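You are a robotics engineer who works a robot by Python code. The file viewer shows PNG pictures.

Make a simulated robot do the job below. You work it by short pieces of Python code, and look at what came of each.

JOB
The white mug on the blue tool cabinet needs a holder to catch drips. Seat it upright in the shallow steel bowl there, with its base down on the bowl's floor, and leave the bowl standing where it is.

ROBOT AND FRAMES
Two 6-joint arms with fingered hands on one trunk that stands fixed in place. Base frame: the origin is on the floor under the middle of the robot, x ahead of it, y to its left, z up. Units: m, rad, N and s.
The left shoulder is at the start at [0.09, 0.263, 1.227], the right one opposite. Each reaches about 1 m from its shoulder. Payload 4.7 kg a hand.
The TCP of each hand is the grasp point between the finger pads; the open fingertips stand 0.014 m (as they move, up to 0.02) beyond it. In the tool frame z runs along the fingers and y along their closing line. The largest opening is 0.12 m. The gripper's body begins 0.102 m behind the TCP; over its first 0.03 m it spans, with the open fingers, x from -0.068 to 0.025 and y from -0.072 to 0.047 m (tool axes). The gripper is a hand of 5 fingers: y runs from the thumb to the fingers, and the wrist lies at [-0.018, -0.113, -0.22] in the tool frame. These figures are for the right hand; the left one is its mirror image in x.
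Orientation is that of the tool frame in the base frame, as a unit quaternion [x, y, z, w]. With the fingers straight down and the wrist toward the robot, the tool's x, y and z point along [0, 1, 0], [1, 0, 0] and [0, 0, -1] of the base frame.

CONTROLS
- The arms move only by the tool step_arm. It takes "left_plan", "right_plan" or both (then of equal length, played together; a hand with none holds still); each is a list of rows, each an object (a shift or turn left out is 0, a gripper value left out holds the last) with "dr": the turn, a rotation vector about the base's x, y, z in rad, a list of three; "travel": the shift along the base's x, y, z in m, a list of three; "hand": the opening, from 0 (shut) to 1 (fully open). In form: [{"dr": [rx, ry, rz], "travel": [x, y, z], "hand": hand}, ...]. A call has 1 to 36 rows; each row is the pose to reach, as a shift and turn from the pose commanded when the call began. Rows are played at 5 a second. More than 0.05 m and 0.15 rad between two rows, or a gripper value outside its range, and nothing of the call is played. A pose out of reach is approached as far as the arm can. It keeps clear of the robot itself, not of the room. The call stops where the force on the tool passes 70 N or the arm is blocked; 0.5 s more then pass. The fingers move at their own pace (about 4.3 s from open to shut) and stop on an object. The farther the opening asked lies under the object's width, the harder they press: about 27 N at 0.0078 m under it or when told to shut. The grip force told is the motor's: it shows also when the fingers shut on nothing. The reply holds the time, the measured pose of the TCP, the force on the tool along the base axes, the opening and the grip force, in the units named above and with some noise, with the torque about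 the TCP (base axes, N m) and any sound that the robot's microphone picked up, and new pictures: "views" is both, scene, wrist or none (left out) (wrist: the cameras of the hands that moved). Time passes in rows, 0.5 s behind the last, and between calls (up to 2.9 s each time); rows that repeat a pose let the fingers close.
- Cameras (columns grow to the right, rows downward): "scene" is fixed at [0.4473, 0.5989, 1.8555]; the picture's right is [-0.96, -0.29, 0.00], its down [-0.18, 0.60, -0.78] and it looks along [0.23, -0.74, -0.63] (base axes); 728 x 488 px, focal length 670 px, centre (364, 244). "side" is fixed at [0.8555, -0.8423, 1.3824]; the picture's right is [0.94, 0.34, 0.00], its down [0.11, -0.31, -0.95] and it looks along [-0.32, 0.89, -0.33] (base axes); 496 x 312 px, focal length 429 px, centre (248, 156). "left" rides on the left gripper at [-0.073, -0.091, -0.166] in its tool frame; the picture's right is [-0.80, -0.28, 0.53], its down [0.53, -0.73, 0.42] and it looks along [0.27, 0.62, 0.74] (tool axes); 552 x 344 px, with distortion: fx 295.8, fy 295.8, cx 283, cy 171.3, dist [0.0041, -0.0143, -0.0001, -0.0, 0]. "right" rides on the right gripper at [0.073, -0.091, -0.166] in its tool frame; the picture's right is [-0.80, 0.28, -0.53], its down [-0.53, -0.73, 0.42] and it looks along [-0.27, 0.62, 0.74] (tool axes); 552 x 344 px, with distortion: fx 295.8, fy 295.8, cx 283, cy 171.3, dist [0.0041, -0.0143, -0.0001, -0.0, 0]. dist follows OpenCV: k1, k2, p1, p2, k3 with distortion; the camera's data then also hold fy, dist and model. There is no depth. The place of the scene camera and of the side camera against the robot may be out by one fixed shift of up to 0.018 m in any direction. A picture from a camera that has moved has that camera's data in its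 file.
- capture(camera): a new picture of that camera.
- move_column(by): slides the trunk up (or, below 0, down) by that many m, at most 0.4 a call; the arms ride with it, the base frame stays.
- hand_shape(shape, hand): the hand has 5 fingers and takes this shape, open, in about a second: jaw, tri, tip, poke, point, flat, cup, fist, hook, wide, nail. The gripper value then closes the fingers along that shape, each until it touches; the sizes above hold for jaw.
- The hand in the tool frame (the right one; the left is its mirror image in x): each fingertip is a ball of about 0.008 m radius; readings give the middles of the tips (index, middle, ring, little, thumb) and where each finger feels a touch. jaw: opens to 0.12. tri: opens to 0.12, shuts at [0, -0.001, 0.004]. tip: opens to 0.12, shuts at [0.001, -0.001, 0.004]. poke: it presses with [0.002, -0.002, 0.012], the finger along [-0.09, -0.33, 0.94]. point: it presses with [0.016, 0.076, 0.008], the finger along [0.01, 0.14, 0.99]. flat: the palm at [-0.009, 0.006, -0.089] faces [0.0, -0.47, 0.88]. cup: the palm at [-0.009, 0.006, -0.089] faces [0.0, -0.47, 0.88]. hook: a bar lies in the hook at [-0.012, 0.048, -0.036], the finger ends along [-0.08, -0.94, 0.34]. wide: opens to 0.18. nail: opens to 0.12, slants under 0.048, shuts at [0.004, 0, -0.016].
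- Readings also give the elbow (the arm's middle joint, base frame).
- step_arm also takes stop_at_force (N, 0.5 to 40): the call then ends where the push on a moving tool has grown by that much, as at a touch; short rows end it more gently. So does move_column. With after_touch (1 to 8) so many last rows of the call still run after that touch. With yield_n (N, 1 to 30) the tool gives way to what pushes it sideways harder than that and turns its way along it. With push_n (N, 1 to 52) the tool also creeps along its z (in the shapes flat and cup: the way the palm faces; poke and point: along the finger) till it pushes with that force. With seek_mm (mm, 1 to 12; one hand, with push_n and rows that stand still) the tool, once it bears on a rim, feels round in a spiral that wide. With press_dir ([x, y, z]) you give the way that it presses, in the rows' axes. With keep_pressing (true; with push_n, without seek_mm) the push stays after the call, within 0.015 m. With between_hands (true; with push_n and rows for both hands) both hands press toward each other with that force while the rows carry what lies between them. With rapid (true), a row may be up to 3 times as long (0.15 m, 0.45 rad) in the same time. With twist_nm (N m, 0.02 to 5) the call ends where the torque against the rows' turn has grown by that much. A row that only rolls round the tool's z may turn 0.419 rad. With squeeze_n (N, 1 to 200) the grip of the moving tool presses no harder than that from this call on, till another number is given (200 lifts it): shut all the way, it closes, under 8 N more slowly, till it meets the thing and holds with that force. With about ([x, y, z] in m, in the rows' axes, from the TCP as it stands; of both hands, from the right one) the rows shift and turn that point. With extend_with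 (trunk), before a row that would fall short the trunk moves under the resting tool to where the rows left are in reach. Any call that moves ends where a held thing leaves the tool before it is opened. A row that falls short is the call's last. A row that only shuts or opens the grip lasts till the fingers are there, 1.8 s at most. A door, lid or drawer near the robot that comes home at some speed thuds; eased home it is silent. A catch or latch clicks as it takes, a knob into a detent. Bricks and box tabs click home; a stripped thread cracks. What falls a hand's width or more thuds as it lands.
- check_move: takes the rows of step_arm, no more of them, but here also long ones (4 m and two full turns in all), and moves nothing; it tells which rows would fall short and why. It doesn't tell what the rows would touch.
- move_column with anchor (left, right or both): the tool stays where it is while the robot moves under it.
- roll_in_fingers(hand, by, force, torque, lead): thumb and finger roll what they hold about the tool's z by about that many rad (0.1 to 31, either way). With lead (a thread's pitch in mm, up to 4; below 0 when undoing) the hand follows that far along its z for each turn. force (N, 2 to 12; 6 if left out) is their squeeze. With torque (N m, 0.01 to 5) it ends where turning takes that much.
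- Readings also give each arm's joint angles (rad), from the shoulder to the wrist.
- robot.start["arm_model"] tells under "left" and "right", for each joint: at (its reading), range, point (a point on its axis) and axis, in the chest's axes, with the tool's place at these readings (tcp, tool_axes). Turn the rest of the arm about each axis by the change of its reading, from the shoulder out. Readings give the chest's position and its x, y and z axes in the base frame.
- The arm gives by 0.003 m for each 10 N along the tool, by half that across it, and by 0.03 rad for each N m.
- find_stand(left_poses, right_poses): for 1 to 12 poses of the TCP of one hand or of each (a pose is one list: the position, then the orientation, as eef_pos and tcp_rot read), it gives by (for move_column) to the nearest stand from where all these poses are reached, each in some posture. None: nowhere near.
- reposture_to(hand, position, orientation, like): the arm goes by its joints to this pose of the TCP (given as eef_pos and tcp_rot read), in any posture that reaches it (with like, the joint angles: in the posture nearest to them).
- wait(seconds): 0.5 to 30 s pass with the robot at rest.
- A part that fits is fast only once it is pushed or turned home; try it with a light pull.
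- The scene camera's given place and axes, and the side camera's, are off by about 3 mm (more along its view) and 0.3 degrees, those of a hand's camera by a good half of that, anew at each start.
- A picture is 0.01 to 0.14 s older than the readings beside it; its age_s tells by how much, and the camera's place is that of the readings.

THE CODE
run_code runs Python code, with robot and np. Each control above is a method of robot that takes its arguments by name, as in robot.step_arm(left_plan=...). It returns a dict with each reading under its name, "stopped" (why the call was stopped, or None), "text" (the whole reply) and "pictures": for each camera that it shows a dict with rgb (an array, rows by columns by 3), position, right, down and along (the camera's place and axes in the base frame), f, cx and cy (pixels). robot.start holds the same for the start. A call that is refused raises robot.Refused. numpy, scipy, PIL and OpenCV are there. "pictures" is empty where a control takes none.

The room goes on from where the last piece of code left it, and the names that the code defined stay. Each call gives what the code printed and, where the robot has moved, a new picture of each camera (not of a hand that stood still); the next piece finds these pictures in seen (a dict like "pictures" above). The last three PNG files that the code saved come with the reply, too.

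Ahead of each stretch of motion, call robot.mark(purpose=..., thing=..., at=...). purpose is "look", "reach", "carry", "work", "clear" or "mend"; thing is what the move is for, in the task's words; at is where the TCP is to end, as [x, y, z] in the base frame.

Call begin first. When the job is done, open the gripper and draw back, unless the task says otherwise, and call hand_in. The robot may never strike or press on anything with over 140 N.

Request:
begin()

```text
The code runs in /workdir/runs/start0.
t: 0.0
left_eef_pos: [0.6892, 0.4955, 1.2354]
left_tcp_rot: [0.707, 0.707, -0.001, -0.001]
left_ft_force: [0.2, 0.2, -0.1]
left_torque: [0.0, -0.01, 0.01]
left_grip_width: 0.1196
left_finger_force: 0.0
left_shape: jaw
left_fingertips: [[-0.0074, 0.0673, 0.004], [0.0125, 0.0672, 0.0046], [0.0335, 0.0694, -0.0002], [0.0508, 0.0667, -0.0219], [0.0001, -0.0698, 0.0034]]
left_joint angles: [1.075, 1.018, 0.0, 1.548, 0.967, -1.95, 0.264]
left_elbow: [0.3886, 0.5657, 1.1914]
right_eef_pos: [0.5591, -0.4343, 1.2394]
right_tcp_rot: [0.707, 0.707, -0.001, 0.0]
right_ft_force: [0.9, -0.5, 0.4]
right_torque: [-0.03, -0.02, -0.02]
right_grip_width: 0.1199
right_finger_force: 0.1
right_shape: jaw
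right_fingertips: [[0.0068, 0.0679, 0.0044], [-0.0129, 0.0684, 0.0048], [-0.0324, 0.0685, 0.0003], [-0.0505, 0.0669, -0.0225], [0.0005, -0.0702, 0.0032]]
right_joint angles: [0.963, 1.216, 0.0, 2.018, 1.326, -2.0, 0.707]
right_elbow: [0.3213, -0.623, 1.2108]
trunk travel left (down, up): [-0.693, 0.247]
chest position: [0.0053, -0.0001, 1.2153]
chest axes: [[1.0, 0.0, -0.0043], [0.0, 1.0, 0.0], [0.0043, 0.0, 1.0]]
at 0 s; pictures: scene, right, left, side
```

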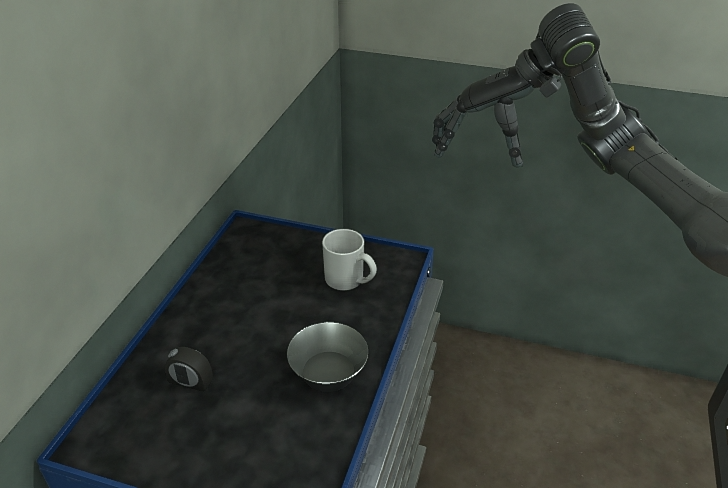

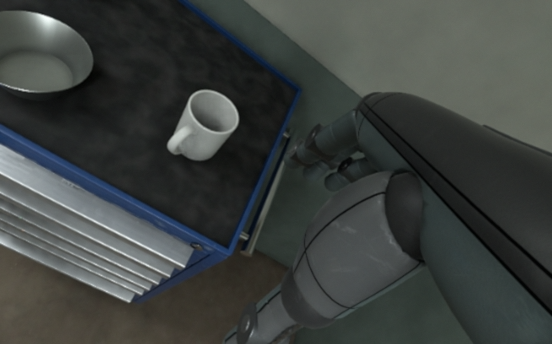

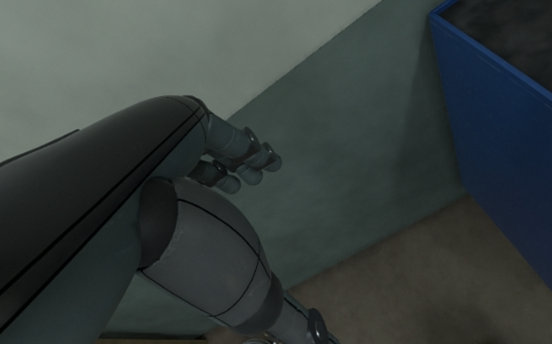

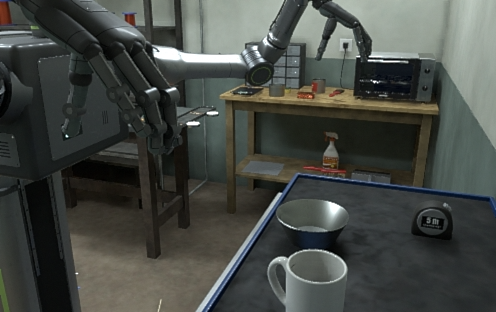

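```python
from PIL import Image
P=robot.start['pictures']
for k,v in P.items():
    print(k,{a:(np.round(b,4).tolist() if not isinstance(b,str) else b) for a,b in v.items() if a!='rgb'})
print({k:v for k,v in robot.start.items() if k not in('pictures','text')})
def crop(p,box,s,name):
    im=Image.fromarray(np.asarray(p['rgb']).astype('uint8')).crop(box); im=im.resize((im.width*s,im.height*s),Image.BICUBIC); im.save(name)
crop(P['scene'],(270,210,400,400),6,'a.png')
crop(P['side'],(250,180,380,312),7,'b.png')
crop(P['right'],(0,0,260,180),4,'c.png')
```

```text
scene {'position': [0.4473, 0.5989, 1.8555], 'right': [-0.9572, -0.2894, 0.0], 'down': [-0.1818, 0.6014, -0.778], 'along': [0.2251, -0.7447, -0.6283], 'f': 670.4, 'cx': 364.0, 'cy': 244.0, 'age_s': 0.135}
right {'position': [0.4678, -0.3615, 1.4057], 'right': [0.2794, -0.8044, 0.5243], 'down': [-0.7335, -0.5312, -0.424], 'along': [0.6196, -0.2661, -0.7385], 'f': 295.8, 'cx': 283.0, 'cy': 171.3, 'fy': 295.8, 'dist': [0.0041, -0.0143, -0.0001, -0.0, 0.0], 'model': 'radial', 'age_s': 0.132}
left {'position': [0.5972, 0.424, 1.4003], 'right': [-0.2797, -0.8037, -0.5253], 'down': [-0.7334, 0.5319, -0.4234], 'along': [0.6196, 0.2669, -0.7381], 'f': 295.8, 'cx': 283.0, 'cy': 171.3, 'fy': 295.8, 'dist': [0.0041, -0.0143, -0.0001, -0.0, 0.0], 'model': 'radial', 'age_s': 0.115}
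side {'position': [0.8555, -0.8423, 1.3824], 'right': [0.9421, 0.3355, 0.0], 'down': [0.1092, -0.3066, -0.9455], 'along': [-0.3172, 0.8907, -0.3255], 'f': 428.6, 'cx': 248.0, 'cy': 156.0, 'age_s': 0.108}
{'stopped': None, 't': 0.0, 'left_eef_pos': [0.6892, 0.4955, 1.2354], 'left_tcp_rot': [0.707, 0.707, -0.001, -0.001], 'left_ft_force': [0.2, 0.2, -0.1], 'left_torque': [0.0, -0.01, 0.01], 'left_grip_width': 0.1196, 'left_finger_force': 0.0, 'left_shape': 'jaw', 'left_fingertips': [[-0.0074, 0.0673, 0.004], [0.0125, 0.0672, 0.0046], [0.0335, 0.0694, -0.0002], [0.0508, 0.0667, -0.0219], [0.0001, -0.0698, 0.0034]], 'left_joint angles': [1.075, 1.018, 0.0, 1.548, 0.967, -1.95, 0.264], 'left_elbow': [0.3886, 0.5657, 1.1914], 'right_eef_pos': [0.5591, -0.4343, 1.2394], 'right_tcp_rot': [0.707, 0.707, -0.001, 0.0], 'right_ft_force': [0.9, -0.5, 0.4], 'right_torque': [-0.03, -0.02, -0.02], 'right_grip_width': 0.1199, 'right_finger_force': 0.1, 'right_shape': 'jaw', 'right_fingertips': [[0.0068, 0.0679, 0.0044], [-0.0129, 0.0684, 0.0048], [-0.0324, 0.0685, 0.0003], [-0.0505, 0.0669, -0.0225], [0.0005, -0.0702, 0.0032]], 'right_joint angles': [0.963, 1.216, 0.0, 2.018, 1.326, -2.0, 0.707], 'right_elbow': [0.3213, -0.623, 1.2108], 'trunk travel left (down, up)': [-0.693, 0.247], 'chest position': [0.0053, -0.0001, 1.2153], 'chest axes': [[1.0, 0.0, -0.0043], [0.0, 1.0, 0.0], [0.0043, 0.0, 1.0]], 'arm_model': {'left': {'at': [1.07512, 1.017, 0.0, 1.54758, 0.96691, -1.95006, 0.26442], 'range': [[-1.15192, 2.96706], [-0.40143, 2.56563], [0.0, 0.0], [0.03491, 2.51327], [-2.86234, 2.86234], [-2.00713, 2.00713], [-3.00197, 3.00197]], 'point': [[0.0647, 0.1913, 0.0006], [0.0843, 0.2634, 0.0119], [0.1693, 0.3574, -0.0067], [0.383, 0.5683, -0.0229], [0.4549, 0.5669, 0.0593], [0.563, 0.513,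 0.2452], [0.5964, 0.513, 0.2015]], 'axis': [[0.0013, -0.9553, -0.2955], [0.472, -0.2599, 0.8424], [0.0, 0.0, 0.0], [0.5803, -0.6277, -0.5188], [-0.4872, 0.2429, -0.8388], [-0.2076, -0.9652, -0.1589], [-0.6075, -0.0001, 0.7943]], 'slides': [False, False, False, False, False, False, False], 'tcp': [0.678, 0.4952, 0.0257], 'tool_axes': [[0.0001, 1.0, 0.0001], [1.0, -0.0001, 0.0072], [0.0072, 0.0001, -1.0]]}, 'right': {'at': [0.96342, 1.21719, 0.0, 2.01743, 1.32575, -2.00032, 0.70721], 'range': [[-1.15192, 2.96706], [-0.40143, 2.56563], [0.0, 0.0], [0.03491, 2.51327], [-2.86234, 2.86234], [-2.00713, 2.00713], [-3.00197, 3.00197]], 'point': [[0.0647, -0.1912, 0.0006], [0.083, -0.264, 0.0099], [0.147, -0.3743, -0.0023], [0.3148, -0.6237, -0.0051], [0.3682, -0.5838, 0.0814], [0.4338, -0.4529, 0.2479], [0.4672, -0.4528, 0.2042]], 'axis': [[-0.0013, -0.9553, 0.2955], [-0.5673, -0.2427, -0.7869], [0.0, 0.0, 0.0], [-0.6545, -0.447, 0.6097], [0.2958, 0.5907, 0.7507], [0.5161, -0.7601, 0.3948], [0.6076, 0.0001, -0.7943]], 'slides': [False, False, False, False, False, False, False], 'tcp': [0.5488, -0.435, 0.0284], 'tool_axes': [[-0.0001, 1.0, 0.0], [1.0, 0.0001, 0.0072], [0.0072, 0.0, -1.0]]}}}
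at 0 s; pictures: a.png, b.png, c.png
```

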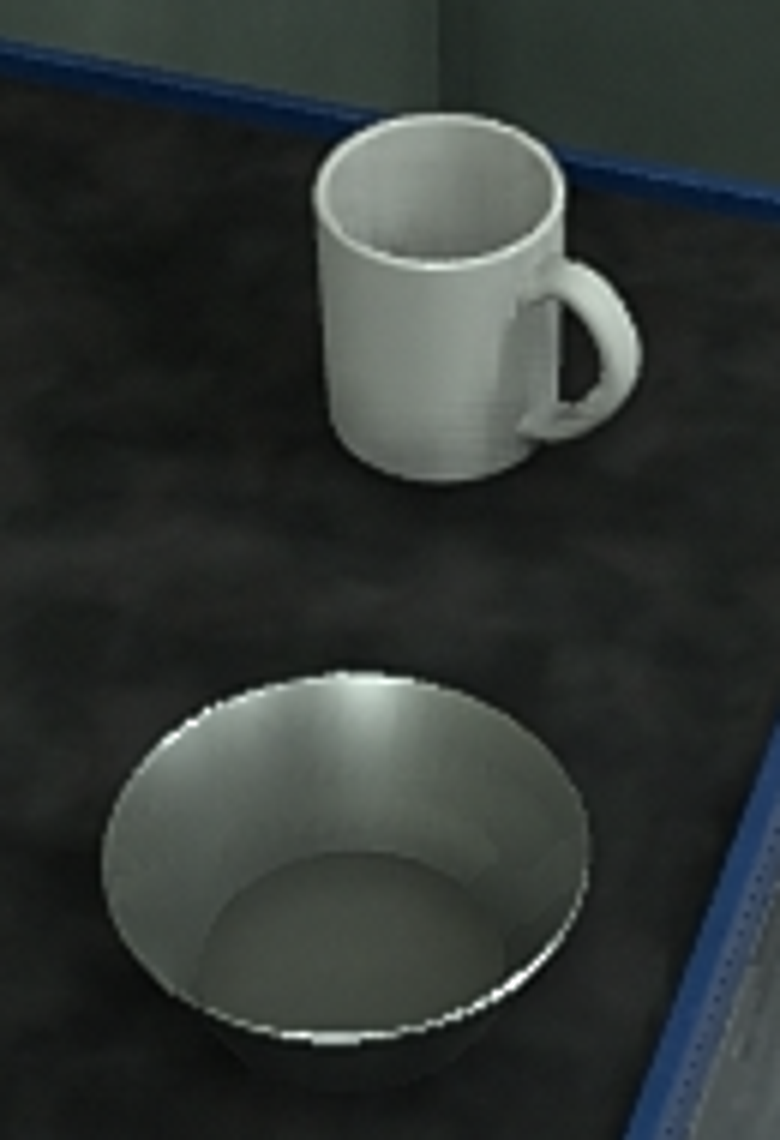

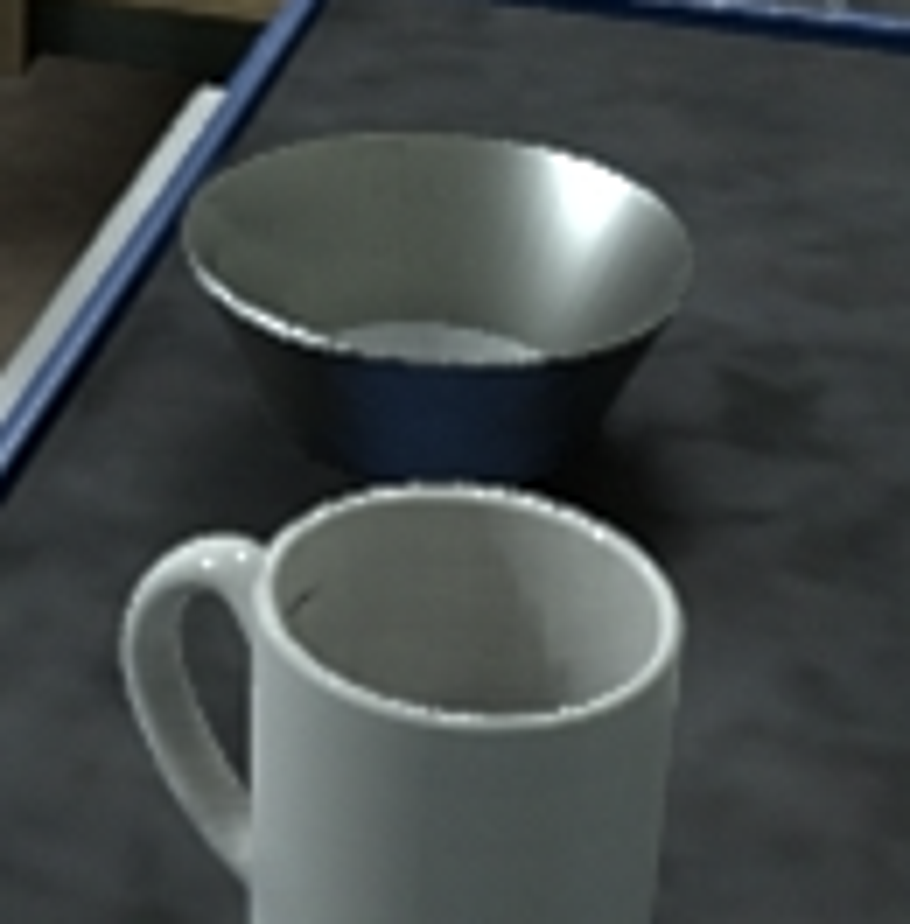

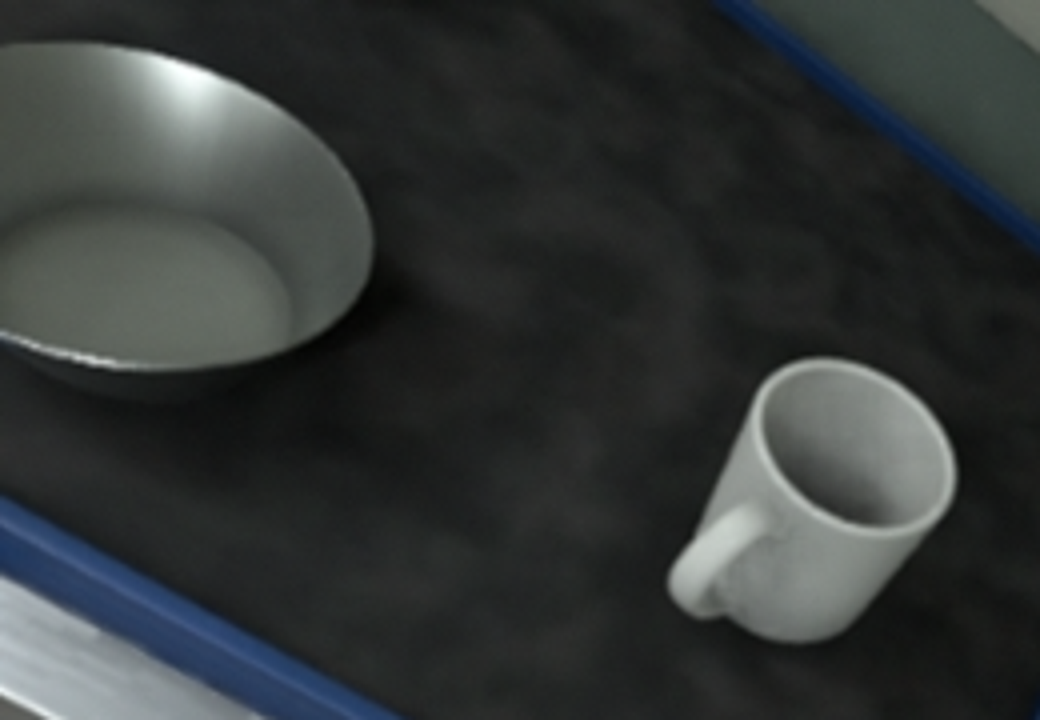

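```python
from scipy.optimize import least_squares
from scipy.spatial.transform import Rotation as Rot
import cv2
def proj(p,X,sh=np.zeros(3)):
    X=np.atleast_2d(X)-np.array(p['position'])-sh
    x=X@np.array(p['right']);y=X@np.array(p['down']);z=X@np.array(p['along'])
    x=x/z;y=y/z
    if 'dist' in p:
        k1,k2,p1,p2,k3=p['dist'];r2=x*x+y*y;g=1+k1*r2+k2*r2**2+k3*r2**3
        x,y=x*g+2*p1*x*y+p2*(r2+2*x*x),y*g+p1*(r2+2*y*y)+2*p2*x*y
    return np.c_[p['cx']+p['f']*x,p['cy']+p.get('fy',p['f'])*y]
def ray(p,uv):
    if 'dist' in p:
        K=np.array([[p['f'],0,p['cx']],[0,p['fy'],p['cy']],[0,0,1.]])
        x,y=cv2.undistortPoints(np.array([[uv]],float),K,np.array(p['dist'],float))[0,0]
    else: x=(uv[0]-p['cx'])/p['f'];y=(uv[1]-p['cy'])/p['f']
    d=x*np.array(p['right'])+y*np.array(p['down'])+np.array(p['along'])
    return np.array(p['position']),d/np.linalg.norm(d)
def onz(p,uv,z,sh=np.zeros(3)):
    o,d=ray(p,uv);o=o+sh;return o+d*(z-o[2])/d[2]
th=np.linspace(0,2*np.pi,721)
def circ(c,r): return np.c_[c[0]+r*np.cos(th),c[1]+r*np.sin(th),np.full_like(th,c[2])]
def cd(p,c,r,pts,sh):
    q=proj(p,circ(c,r),sh)
    return np.array([cv2.pointPolygonTest(q.astype('float32'),(float(a),float(b)),True) for a,b in pts])
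def U(pts,o,s): return np.array(pts)/s+np.array(o)
obs={
'mugrim':{'scene':U([(313,195),(440,113),(567,190),(440,272),(350,137),(530,137),(350,248),(530,248)],(270,210),6),
 'side':U([(254,590),(440,482),(685,625),(500,729),(330,503),(600,527),(340,688),(630,697)],(250,180),7),
 'right':U([(755,405),(820,357),(957,475),(885,537),(900,384),(800,497)],(0,0),4)},
'mugbase':{'scene':U([(440,483),(380,472),(345,447),(500,468)],(270,210),6),'right':U([(800,642),(760,634),(838,630)],(0,0),4)},
'bowlrim':{'scene':U([(102,860),(350,673),(591,850),(340,1043),(200,716),(510,727),(520,985),(180,997)],(270,210),6),
 'side':U([(183,232),(400,131),(694,260),(470,366),(570,155),(260,324),(620,345),(270,152)],(250,180),7),
 'right':U([(70,41),(200,67),(320,146),(374,245),(300,345),(150,370),(20,340)],(0,0),4)},
'bowlfloor':{'scene':U([(350,851),(200,965),(505,950),(250,882),(450,880)],(270,210),6),
 'side':U([(430,321),(340,334),(535,347)],(250,180),7),
 'right':U([(110,203),(220,228),(292,305),(20,225)],(0,0),4)}}
def res(v):
    mx,my,mz,mr,tz,bx,by,bz,br,fr=v[:10];S={'scene':v[10:13],'side':v[13:16],'right':np.zeros(3)}
    G={'mugrim':((mx,my,mz),mr),'mugbase':((mx,my,tz),mr-0.001),'bowlrim':((bx,by,bz),br),'bowlfloor':((bx,by,tz+0.003),fr)}
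    r=[cd(P[c],*G[k],pts,S[c]) for k in obs for c,pts in obs[k].items()]
    return np.r_[np.concatenate(r),v[10:16]/0.02]
s=least_squares(res,[.72,-.3,1.05,.04,.95,.68,-.05,1.0,.075,.045,0,0,0,0,0,0],diff_step=None,jac=lambda v:np.array([(res(v+e*2e-4)-res(v-e*2e-4))/4e-4 for e in np.eye(16)]).T)
print(np.round(s.x,4),np.round(s.fun,1)); print(np.round(np.sqrt(np.diag(np.linalg.inv(s.jac.T@s.jac)))*0.5,4))
V=s.x
```

```text
[ 0.786  -0.3488  1.0571  0.0396  0.9633  0.7354 -0.1135  1.0122  0.0681
  0.0423  0.0105 -0.0024  0.0027  0.0091  0.0028 -0.0037] [ 0.1  0.1 -1.  -0.7  0.2 -0.  -0.1 -1.1 -0.1 -0.9 -0.7 -0.3 -0.4  0.1
  0.5  0.1 -0.1 -0.  -0.5 -1.   0.3  0.7  0.7  0.6  0.8  1.2  0.6  0.7
  1.  -0.2 -0.5  0.2  0.2 -0.3  1.4 -0.   0.3 -0.3 -0.4  0.6 -0.1 -0.5
 -0.7 -0.2 -0.2 -0.8 -0.6  1.2  0.3 -0.2 -0.5  0.3  0.4 -0.9 -0.7 -0.3
  0.9  0.4  1.   0.3  0.9  0.7 -0.8 -0.3  0.5 -0.1  0.1  0.5  0.1 -0.2]
[0.0027 0.0004 0.0031 0.0004 0.0038 0.0023 0.0021 0.0034 0.0006 0.0005
 0.001  0.0079 0.0041 0.0034 0.0048 0.0019]
at 0 s; pictures: none, as the robot has not moved
```

```python
def cap(c,n=8):
    ps=[]
    for i in range(n):
        r=robot.capture(camera=c); ps.append(r['pictures'][c])
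    p=dict(ps[-1]); p['rgb']=np.mean([np.asarray(q['rgb'],float) for q in ps],0)
    for k in('position','right','down','along'): p[k]=np.mean([q[k] for q in ps],0)
    return p
A={c:cap(c) for c in('scene','side','right')}
print(A['right']['position'],A['right']['along'])
def crop(p,box,s,name,lines=(),g=1.0):
    a=(np.clip(np.asarray(p['rgb'],float)/255,0,1)**g*255).astype('uint8')
    im=Image.fromarray(a).crop(box); im=np.array(im.resize((im.width*s,im.height*s),Image.BICUBIC))
    for q in lines:
        for x,y in (np.asarray(q)-box[:2])*s: cv2.circle(im,(int(round(x-.5)),int(round(y-.5))),1,(255,0,0),-1)
    Image.fromarray(im).save(name)
crop(A['scene'],(312,220,388,298),12,'a.png',g=.8)
crop(A['side'],(260,240,356,312),11,'b.png',g=.8)
crop(A['right'],(158,82,248,168),11,'c.png',g=.8)
```

```text
[ 0.4678 -0.3615  1.4057] [ 0.6196 -0.2661 -0.7385]
at 0 s; pictures: a.png, b.png, c.png
```

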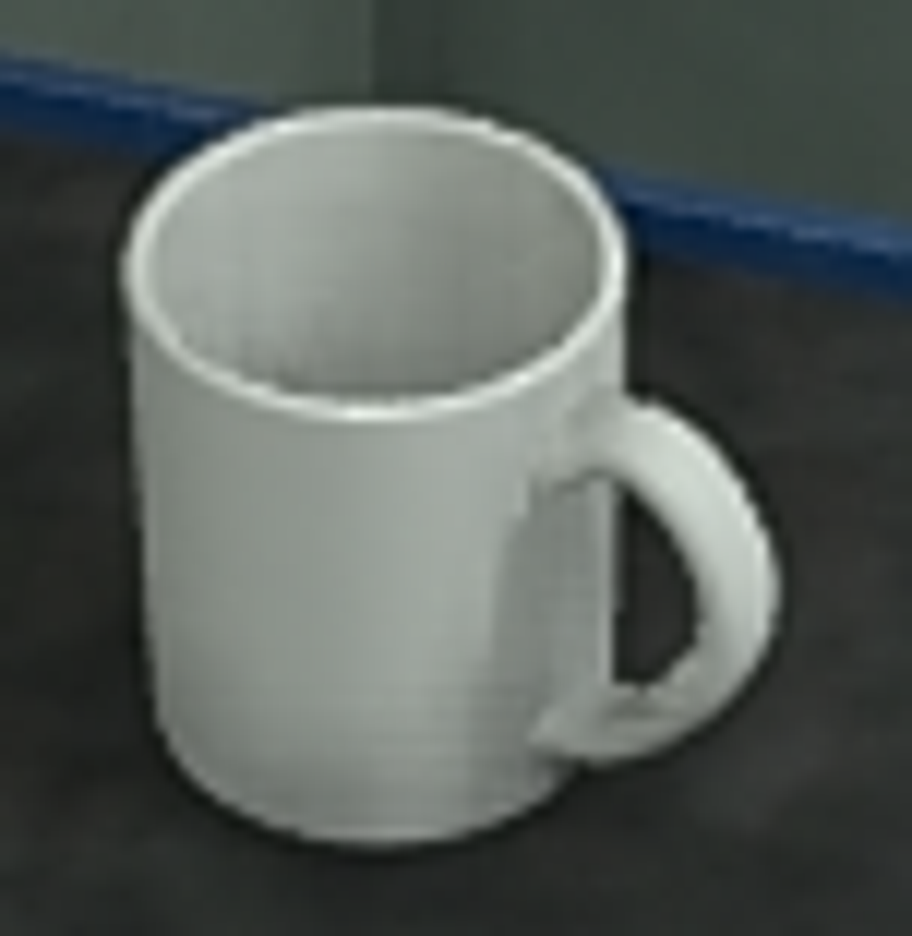

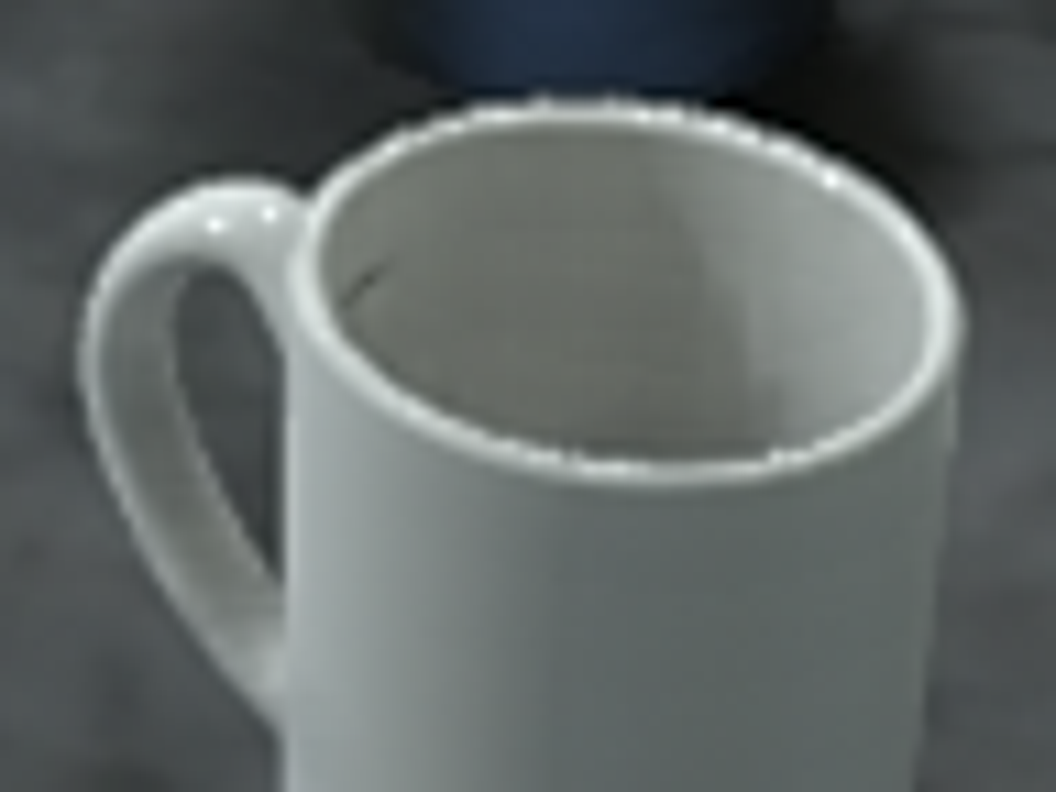

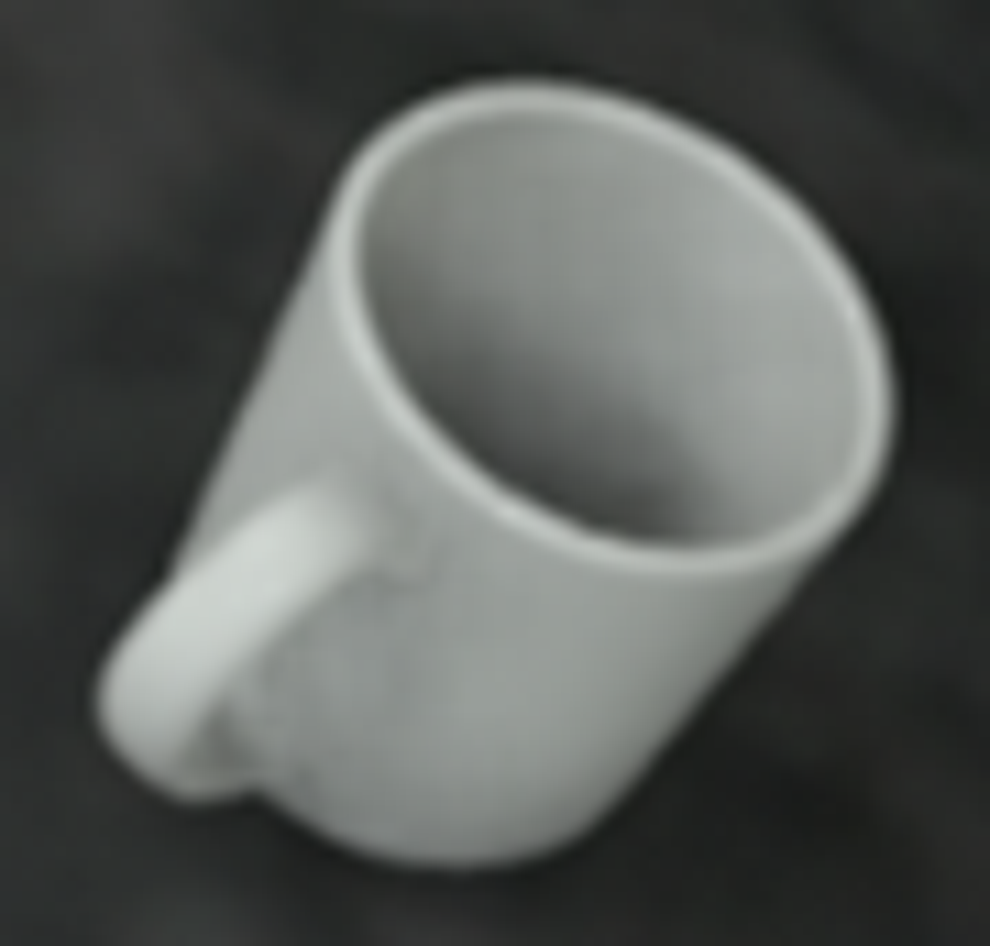

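```python
obs['mugrim']={'scene':U([(122,268),(380,104),(629,255),(370,426),(200,152),(540,142),(195,378),(555,372)],(312,220),12),
 'side':U([(287,270),(580,98),(964,325),(670,489),(400,133),(840,165),(430,436),(880,440)],(260,240),11),
 'right':U([(328,245),(520,76),(897,405),(690,579),(740,152),(460,508),(390,120),(830,527)],(158,82),11)}
obs['mugbase']={'scene':U([(380,848),(260,826),(185,770),(500,820)],(312,220),12),'right':U([(460,871),(340,846),(570,840)],(158,82),11)}
def rp(p,w):
    R=Rot.from_rotvec(w);q=dict(p)
    for k in('right','down','along'):q[k]=R.apply(p[k])
    return q
def cams(v):
    sh=v[10:13];C={}
    for i,c in enumerate(('scene','side','right')):
        q=rp(A[c],v[13+6*i:16+6*i]);q['position']=np.array(q['position'])+v[16+6*i:19+6*i]+(sh if i<2 else 0);C[c]=q
    return C
sig=np.r_[[.01]*3,[.003]*3,[.003]*3,[.003]*3,[.003]*3,[.002]*3,[.0015]*3]
def res(v):
    mx,my,mz,mr,tz,bx,by,bz,br,fr=v[:10];C=cams(v)
    G={'mugrim':((mx,my,mz),mr),'mugbase':((mx,my,tz),mr-0.001),'bowlrim':((bx,by,bz),br),'bowlfloor':((bx,by,tz+0.003),fr)}
    r=[cd(C[c],*G[k],pts,np.zeros(3)) for k in obs for c,pts in obs[k].items()]
    return np.r_[np.concatenate(r)/0.5,v[10:]/sig]
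s=least_squares(res,np.r_[V[:13],np.zeros(18)],jac=lambda v:np.array([(res(v+e*2e-4)-res(v-e*2e-4))/4e-4 for e in np.eye(31)]).T)
print(np.round(s.x,4),np.round(s.fun,1)); print(np.round(np.sqrt(np.diag(np.linalg.inv(s.jac.T@s.jac))),4))
V2=s.x;C=cams(V2)
def tri(l):
    M=np.zeros((3,3));b=np.zeros(3)
    for p,uv in l:
        o,d=ray(p,uv);Q=np.eye(3)-np.outer(d,d);M+=Q;b+=Q@o
    return np.linalg.solve(M,b)
h=tri([(C['scene'],U((570,445),(312,220),12)),(C['right'],U((335,510),(158,82),11)),(C['side'],U((300,250),(260,240),11))])
d=h-np.r_[V2[:2],V2[4]];print(h,d,np.degrees(np.arctan2(d[1],d[0])))
for ang in(152,157,162):
    a=np.radians(ang);n=np.array([-np.sin(a),np.cos(a),0]);e=np.array([np.cos(a),np.sin(a),0]);c0=np.r_[V2[:2],V2[4]]
    print(ang)
    for c,pts in(('scene',U([(650,400),(735,470),(780,590),(760,665),(700,730),(620,762),(560,755)],(312,220),12)),('side',U([(240,177),(130,235),(80,350),(110,470),(180,600),(240,685),(280,730)],(260,240),11))):
        out=[]
        for uv in pts:
            o,dd=ray(C[c],uv);X=o+dd*((c0-o)@n)/(dd@n)-c0;out.append((round(X@e*1000),round(X[2]*1000)))
        print(c,out)
L=lambda c:[proj(C[c],circ((V2[5],V2[6],V2[7]),V2[8]))[::12],proj(C[c],circ((V2[5],V2[6],V2[4]+.003),V2[9]))[::12]]
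crop(A['scene'],(280,315,376,400),10,'a.png',L('scene'),g=.6)
crop(A['side'],(268,192,356,258),11,'b.png',L('side'),g=.6)
crop(A['right'],(0,0,104,108),9,'c.png',L('right'),g=.6)
```

```text
[ 7.8570e-01 -3.4890e-01  1.0550e+00  4.0500e-02  9.6190e-01  7.3520e-01
 -1.1300e-01  1.0112e+00  6.8200e-02  4.2500e-02  8.5000e-03 -3.1000e-03
 -1.5000e-03  3.0000e-04  1.1000e-03  3.3000e-03  3.0000e-04 -9.0000e-04
  2.3000e-03  2.1000e-03  8.0000e-04 -2.0000e-03  4.0000e-04  6.0000e-04
 -2.5000e-03 -0.0000e+00  1.2000e-03 -6.0000e-04 -2.0000e-04  1.0000e-04
  0.0000e+00] [ 0.5  0.4 -0.1 -0.9  0.7  0.6 -0.1 -0.2  0.4 -1.6 -0.3 -0.5 -0.6 -0.8
 -0.3  0.1  0.4 -1.  -1.4 -0.8 -0.6 -2.8 -0.1  0.6  1.3  1.3  1.8  2.2
  0.9  0.9  1.1  0.2 -0.5  0.2  0.4  0.1  2.9 -0.2  0.9 -0.7 -1.1  0.5
 -0.6 -1.3 -1.5 -0.9 -0.6 -1.7 -1.2  2.2  0.2 -0.6 -0.8  0.9  0.9 -1.
 -1.5 -0.2  1.8  0.6  1.9  0.3  1.5  1.1 -1.8 -0.5  0.8 -0.3 -0.1  0.1
  0.4  1.1  0.1 -0.3  0.8  0.7  0.3 -0.7  0.1  0.2 -0.8 -0.   0.6 -0.3
 -0.1  0.   0. ]
[0.0021 0.0018 0.0022 0.0002 0.0024 0.002  0.0019 0.0023 0.0003 0.0004
 0.0032 0.0034 0.0035 0.0023 0.0025 0.0021 0.0026 0.0029 0.0027 0.0022
 0.0028 0.0023 0.0025 0.0029 0.0027 0.0018 0.0019 0.0018 0.0015 0.0015
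 0.0015]
[ 0.74422665 -0.33165659  1.03956627] [-0.04147298  0.0172332   0.07770144] 157.4357308538982
152
scene [(62, 100), (80, 97), (90, 79), (86, 61), (73, 39), (56, 20), (42, 13)]
side [(63, 79), (82, 61), (92, 38), (85, 22), (71, 8), (60, 1), (52, -2)]
157
scene [(57, 94), (74, 89), (84, 70), (80, 52), (68, 31), (51, 15), (38, 9)]
side [(58, 83), (76, 67), (85, 45), (79, 29), (66, 14), (56, 6), (49, 2)]
162
scene [(54, 89), (70, 83), (79, 62), (75, 45), (64, 25), (48, 10), (36, 5)]
side [(55, 87), (72, 72), (79, 51), (74, 35), (62, 19), (52, 10), (46, 6)]
at 0 s; pictures: a.png, b.png, c.png
```

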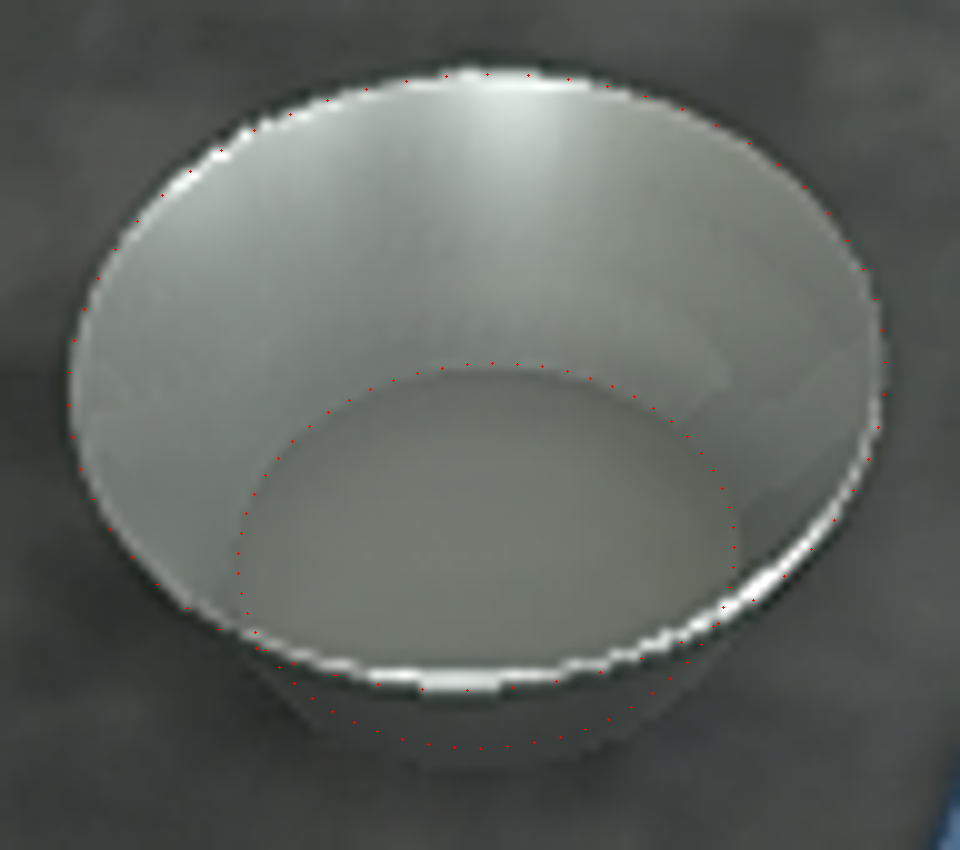

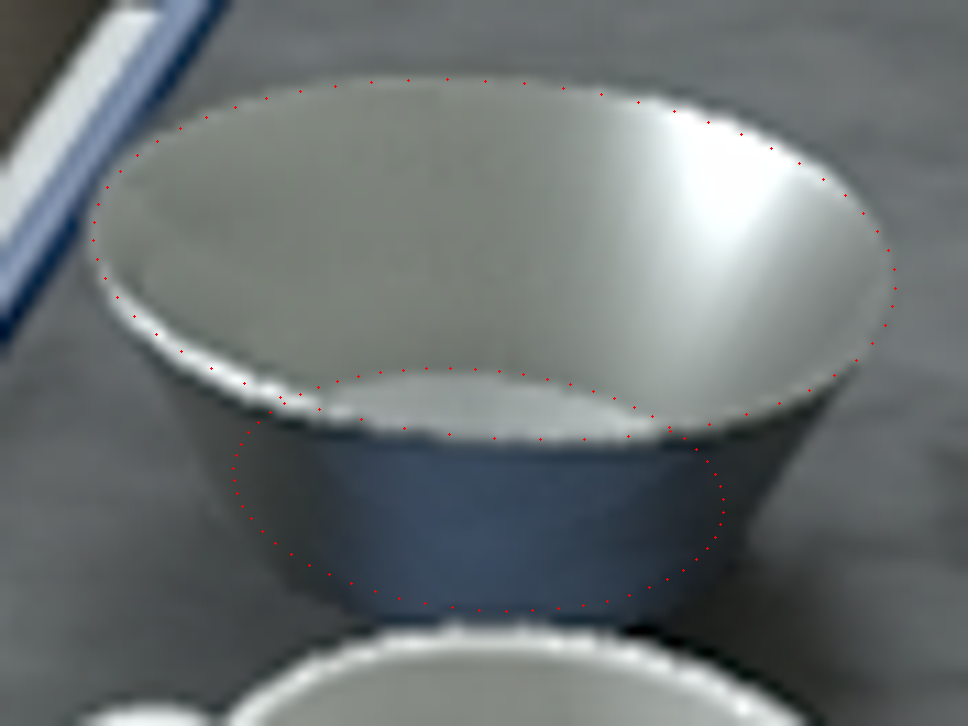

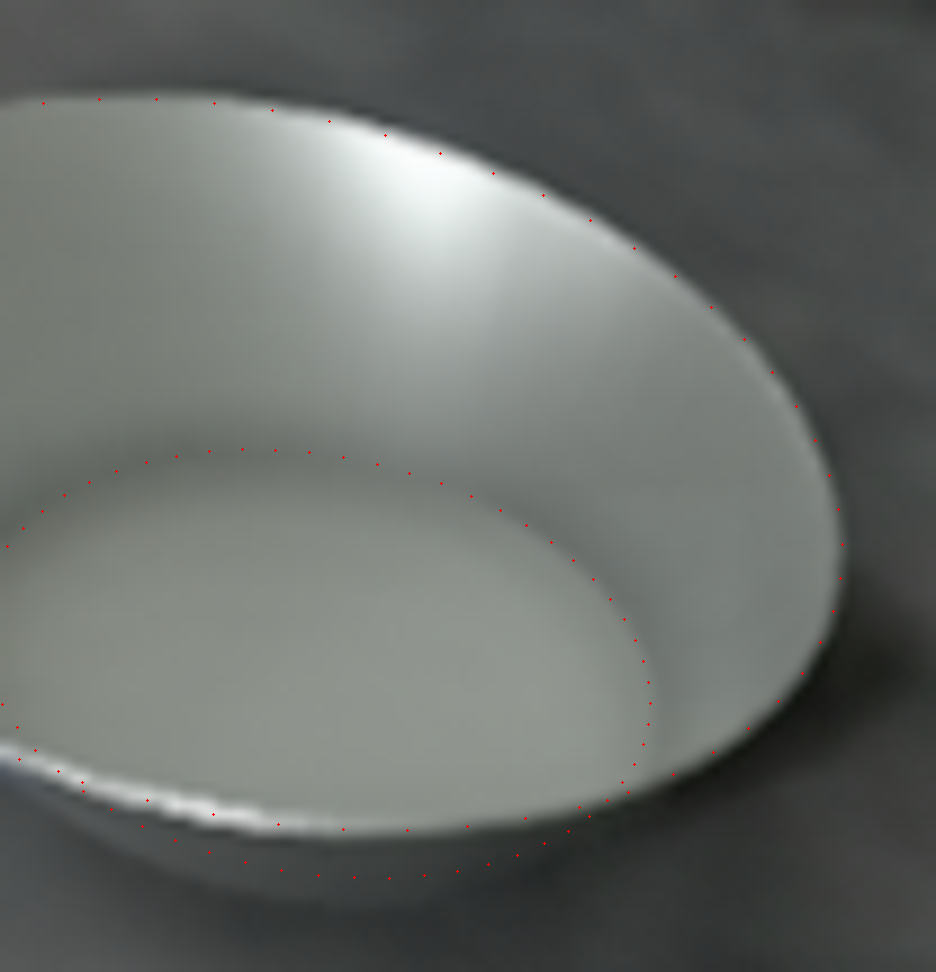

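```python
from scipy.spatial import cKDTree
c0=np.r_[V2[:2],V2[4]]
def handle(v,nt=60,ns=24):
    a,r0,ra,zc,zb,w,t,pw=v
    e=np.array([np.cos(a),np.sin(a),0]);n=np.array([-np.sin(a),np.cos(a),0])
    u=np.linspace(-np.pi/2,np.pi/2,nt)
    r=r0+ra*np.abs(np.cos(u))**pw;z=zc+zb*np.sin(u)
    dr=np.gradient(r);dz=np.gradient(z);l=np.hypot(dr,dz);nr=dz/l;nz=-dr/l
    ph=np.linspace(0,2*np.pi,ns,endpoint=False)
    R=r[:,None]+t*nr[:,None]*np.cos(ph);Z=z[:,None]+t*nz[:,None]*np.cos(ph);W=w*np.sin(ph)+0*R
    return c0+R[...,None]*e+W[...,None]*n+Z[...,None]*np.array([0,0,1.]),(r+t*nr,z+t*nz)
HO={'scene':U([(650,400),(700,428),(735,470),(768,530),(780,590),(760,665),(700,730),(660,752),(610,763),(632,493),(675,545),(697,605),(680,660),(640,686)],(312,220),12),
'side':U([(240,177),(180,195),(130,235),(95,290),(80,350),(88,410),(110,470),(180,600),(240,685),(212,263),(182,290),(175,335),(200,430),(235,510),(265,570),(250,290)],(260,240),11),
'right':U([(150,607),(108,660),(97,705),(125,762),(190,803),(235,798),(250,515),(290,615),(225,680)],(158,82),11)}
def sil(c,v,S=12):
    X,_=handle(v);q=proj(C[c],X.reshape(-1,3)).reshape(X.shape[0],-1,2)
    o=HO[c].min(0)-15;m=np.zeros((90*S,70*S),'uint8')
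    for i in range(len(q)-1):
        cv2.fillConvexPoly(m,cv2.convexHull((((np.r_[q[i],q[i+1]]-o)*S-.5)*16).astype('int32')),1,shift=4)
    from scipy.ndimage import map_coordinates
    D=cv2.distanceTransform(m,cv2.DIST_L2,5)-cv2.distanceTransform(1-m,cv2.DIST_L2,5)
    pp=(HO[c]-o)*S-.5
    return map_coordinates(D,[pp[:,1],pp[:,0]],order=1)/S
st=np.array([.02,.001,.001,.001,.001,.001,.0007,.05])
rh=lambda v:np.r_[np.concatenate([sil(c,v) for c in HO]),(v[1]-.039)/.003]
s=least_squares(rh,[np.radians(162),.039,.032,.048,.033,.007,.004,1.],x_scale=st,jac=lambda v:np.array([(rh(v+e*st)-rh(v-e*st))/(2*e@st) for e in np.eye(8)]).T,max_nfev=25)
H=s.x;print(np.degrees(H[0]),np.round(H,4),np.round(s.fun,1))
_,(r,z)=handle(H)
for a,b in zip(r[:36:2],z[:36:2]): print(round(b*1000,1),round(a*1000,1),'wall',round(1000*(V2[9]+(V2[8]-.001-V2[9])*b/(V2[7]-V2[4]-.003)),1))
def LM(c): return [proj(C[c],circ((V2[0],V2[1],z),V2[3]))[::10] for z in(V2[2],V2[4],V2[4]+.045)]+[proj(C[c],handle(H,16,12)[0].reshape(-1,3))]
crop(A['scene'],(312,220,388,298),12,'a.png',LM('scene'),g=.7)
crop(A['side'],(260,240,356,312),11,'b.png',LM('side'),g=.7)
crop(A['right'],(158,82,248,168),11,'c.png',LM('right'),g=.7)
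```

```text
161.34747577713577 [2.816  0.0387 0.0333 0.0524 0.0385 0.0071 0.0053 1.8142] [ 1.2 -0.4 -0.7 -0.7 -0.2  0.8  0.4 -0.2 -0.4 -0.5  0.1 -0.3 -0.7  0.4
  0.6 -0.4 -0.5 -0.4 -0.4  0.1  0.5  0.2 -0.4  1.3  1.3  0.1 -0.9 -0.2
  0.8 -2.5 -0.1 -0.2  0.5  1.1 -0.8 -1.2  0.3  0.8  0.8 -0.1]
8.9 40.4 wall 47.3
9.3 41.3 wall 47.5
10.0 43.0 wall 47.9
11.2 45.3 wall 48.5
12.8 48.1 wall 49.4
14.8 51.3 wall 50.4
17.2 54.9 wall 51.7
20.0 58.5 wall 53.2
23.2 62.2 wall 54.9
26.7 65.7 wall 56.8
30.5 69.0 wall 58.8
34.7 71.9 wall 61.0
39.1 74.3 wall 63.4
43.8 76.1 wall 65.9
48.7 77.1 wall 68.5
53.7 77.3 wall 71.1
58.6 76.7 wall 73.8
63.4 75.3 wall 76.3
at 0 s; pictures: a.png, b.png, c.png
```

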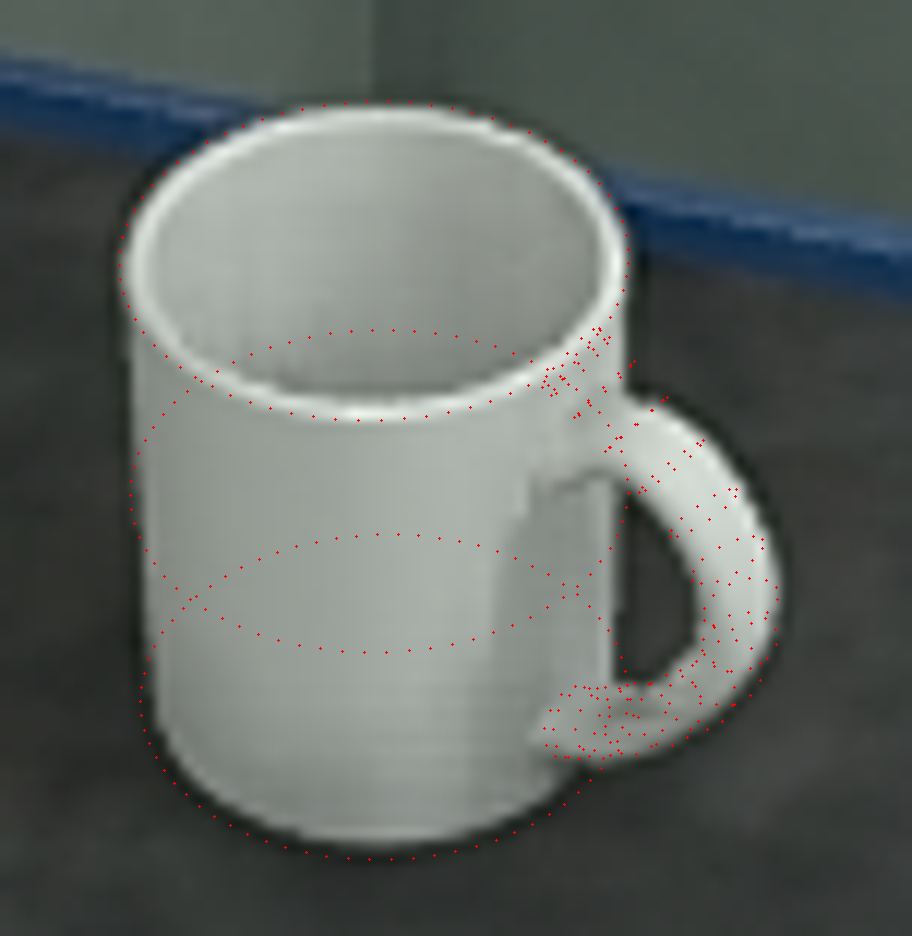

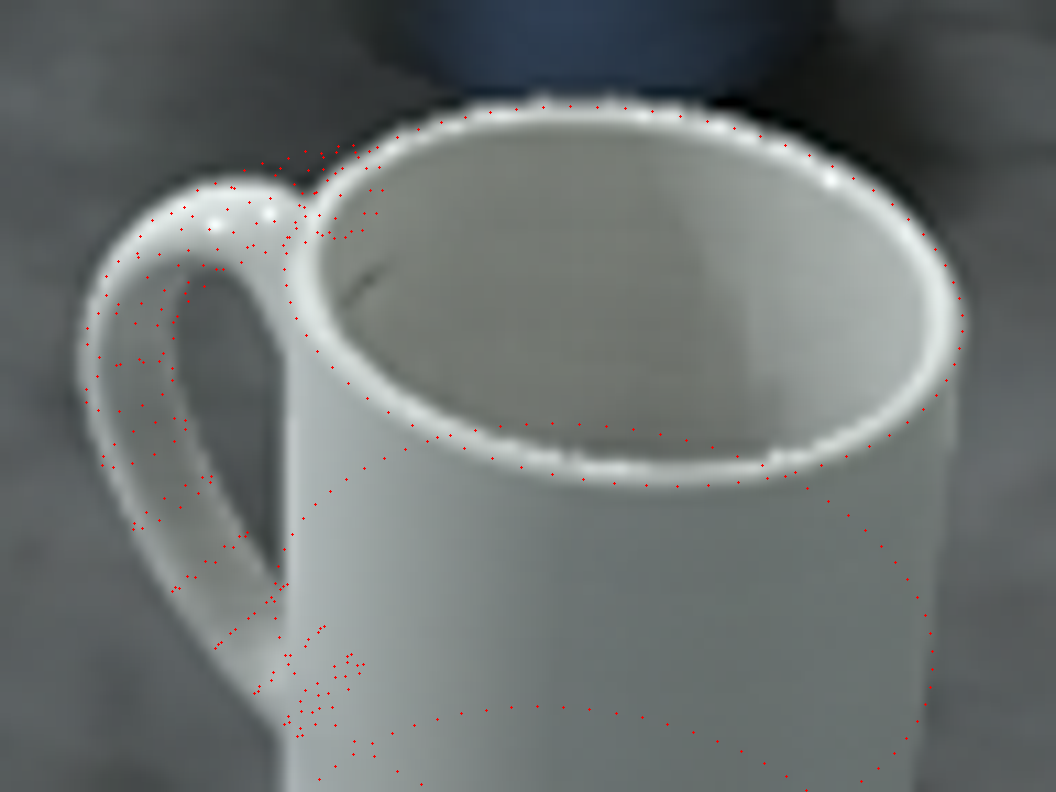

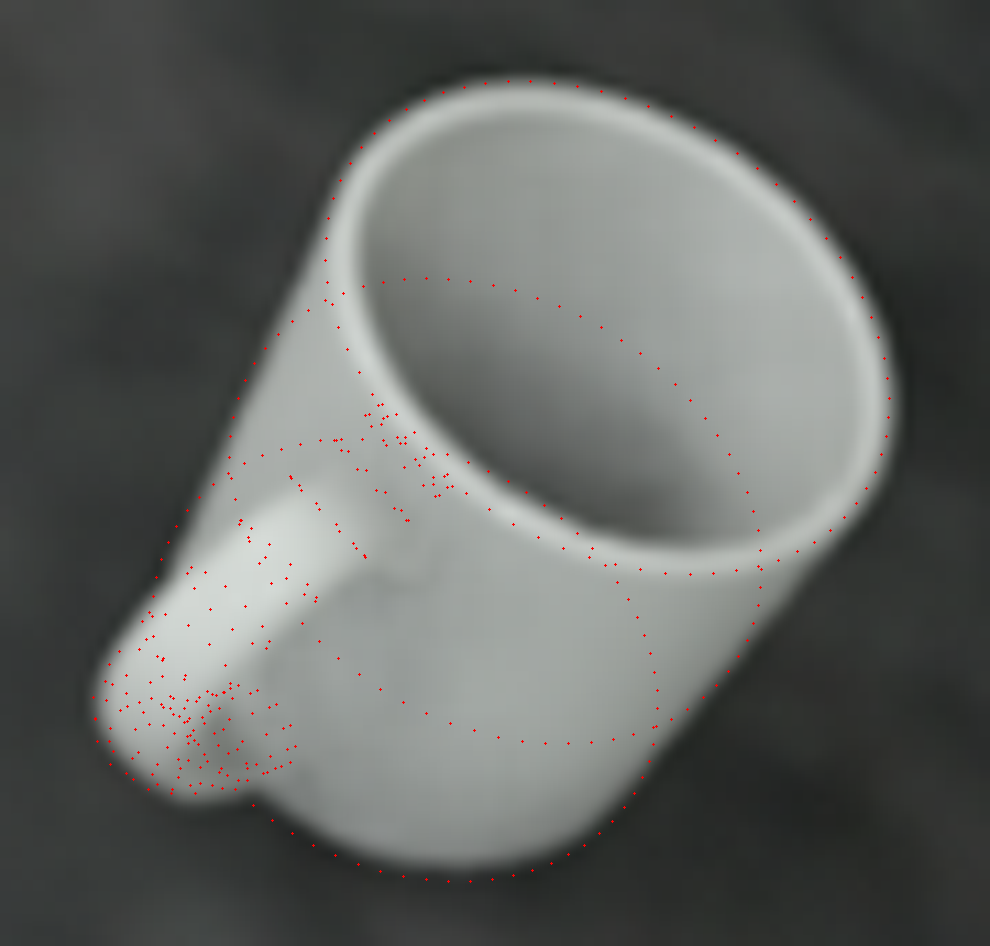

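```python
p0=np.array(robot.start['right_eef_pos']);R0=Rot.from_quat([.70711,.70711,0,0])
mug=np.array([V2[0],V2[1],V2[2]]);bowl=np.array([V2[5],V2[6],V2[7]])
for yaw in(45,60,71):
    dr=[0,0,float(np.radians(yaw))]
    W=[mug+[0,0,.06],mug+[0,0,-.022],mug+[0,0,.06],np.r_[bowl[:2],mug[2]+.06],np.r_[bowl[:2],mug[2]-.02]]
    r=robot.check_move(right_plan=[{'dr':dr,'travel':(w-p0).tolist()} for w in W]);print(yaw,r['text'])
for uv in[(236,211),(433,249),(38,461)]: print(onz(C['scene'],uv,.968))
for uv in[(445,326),(715,380)]: print(onz(C['scene'],uv,0))
```

```text
45 every row is in reach
right fingertips at the last pose, as now bent (base frame): [[0.777, -0.061, 1.031], [0.791, -0.075, 1.03], [0.806, -0.088, 1.035], [0.817, -0.102, 1.057], [0.685, -0.163, 1.032]]
60 every row is in reach
right fingertips at the last pose, as now bent (base frame): [[0.762, -0.051, 1.031], [0.779, -0.061, 1.03], [0.797, -0.071, 1.035], [0.812, -0.081, 1.057], [0.7, -0.174, 1.032]]
71 every row is in reach
right fingertips at the last pose, as now bent (base frame): [[0.75, -0.047, 1.031], [0.768, -0.054, 1.03], [0.788, -0.059, 1.035], [0.804, -0.067, 1.057], [0.712, -0.179, 1.032]]
[ 1.08561572 -0.48419165  0.968     ]
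[ 0.63408207 -0.48238053  0.968     ]
[1.0935653  0.18450321 0.968     ]
[ 0.68381118 -1.21486686  0.        ]
[-0.27887525 -1.23548794  0.        ]
at 0 s; pictures: scene, side
```

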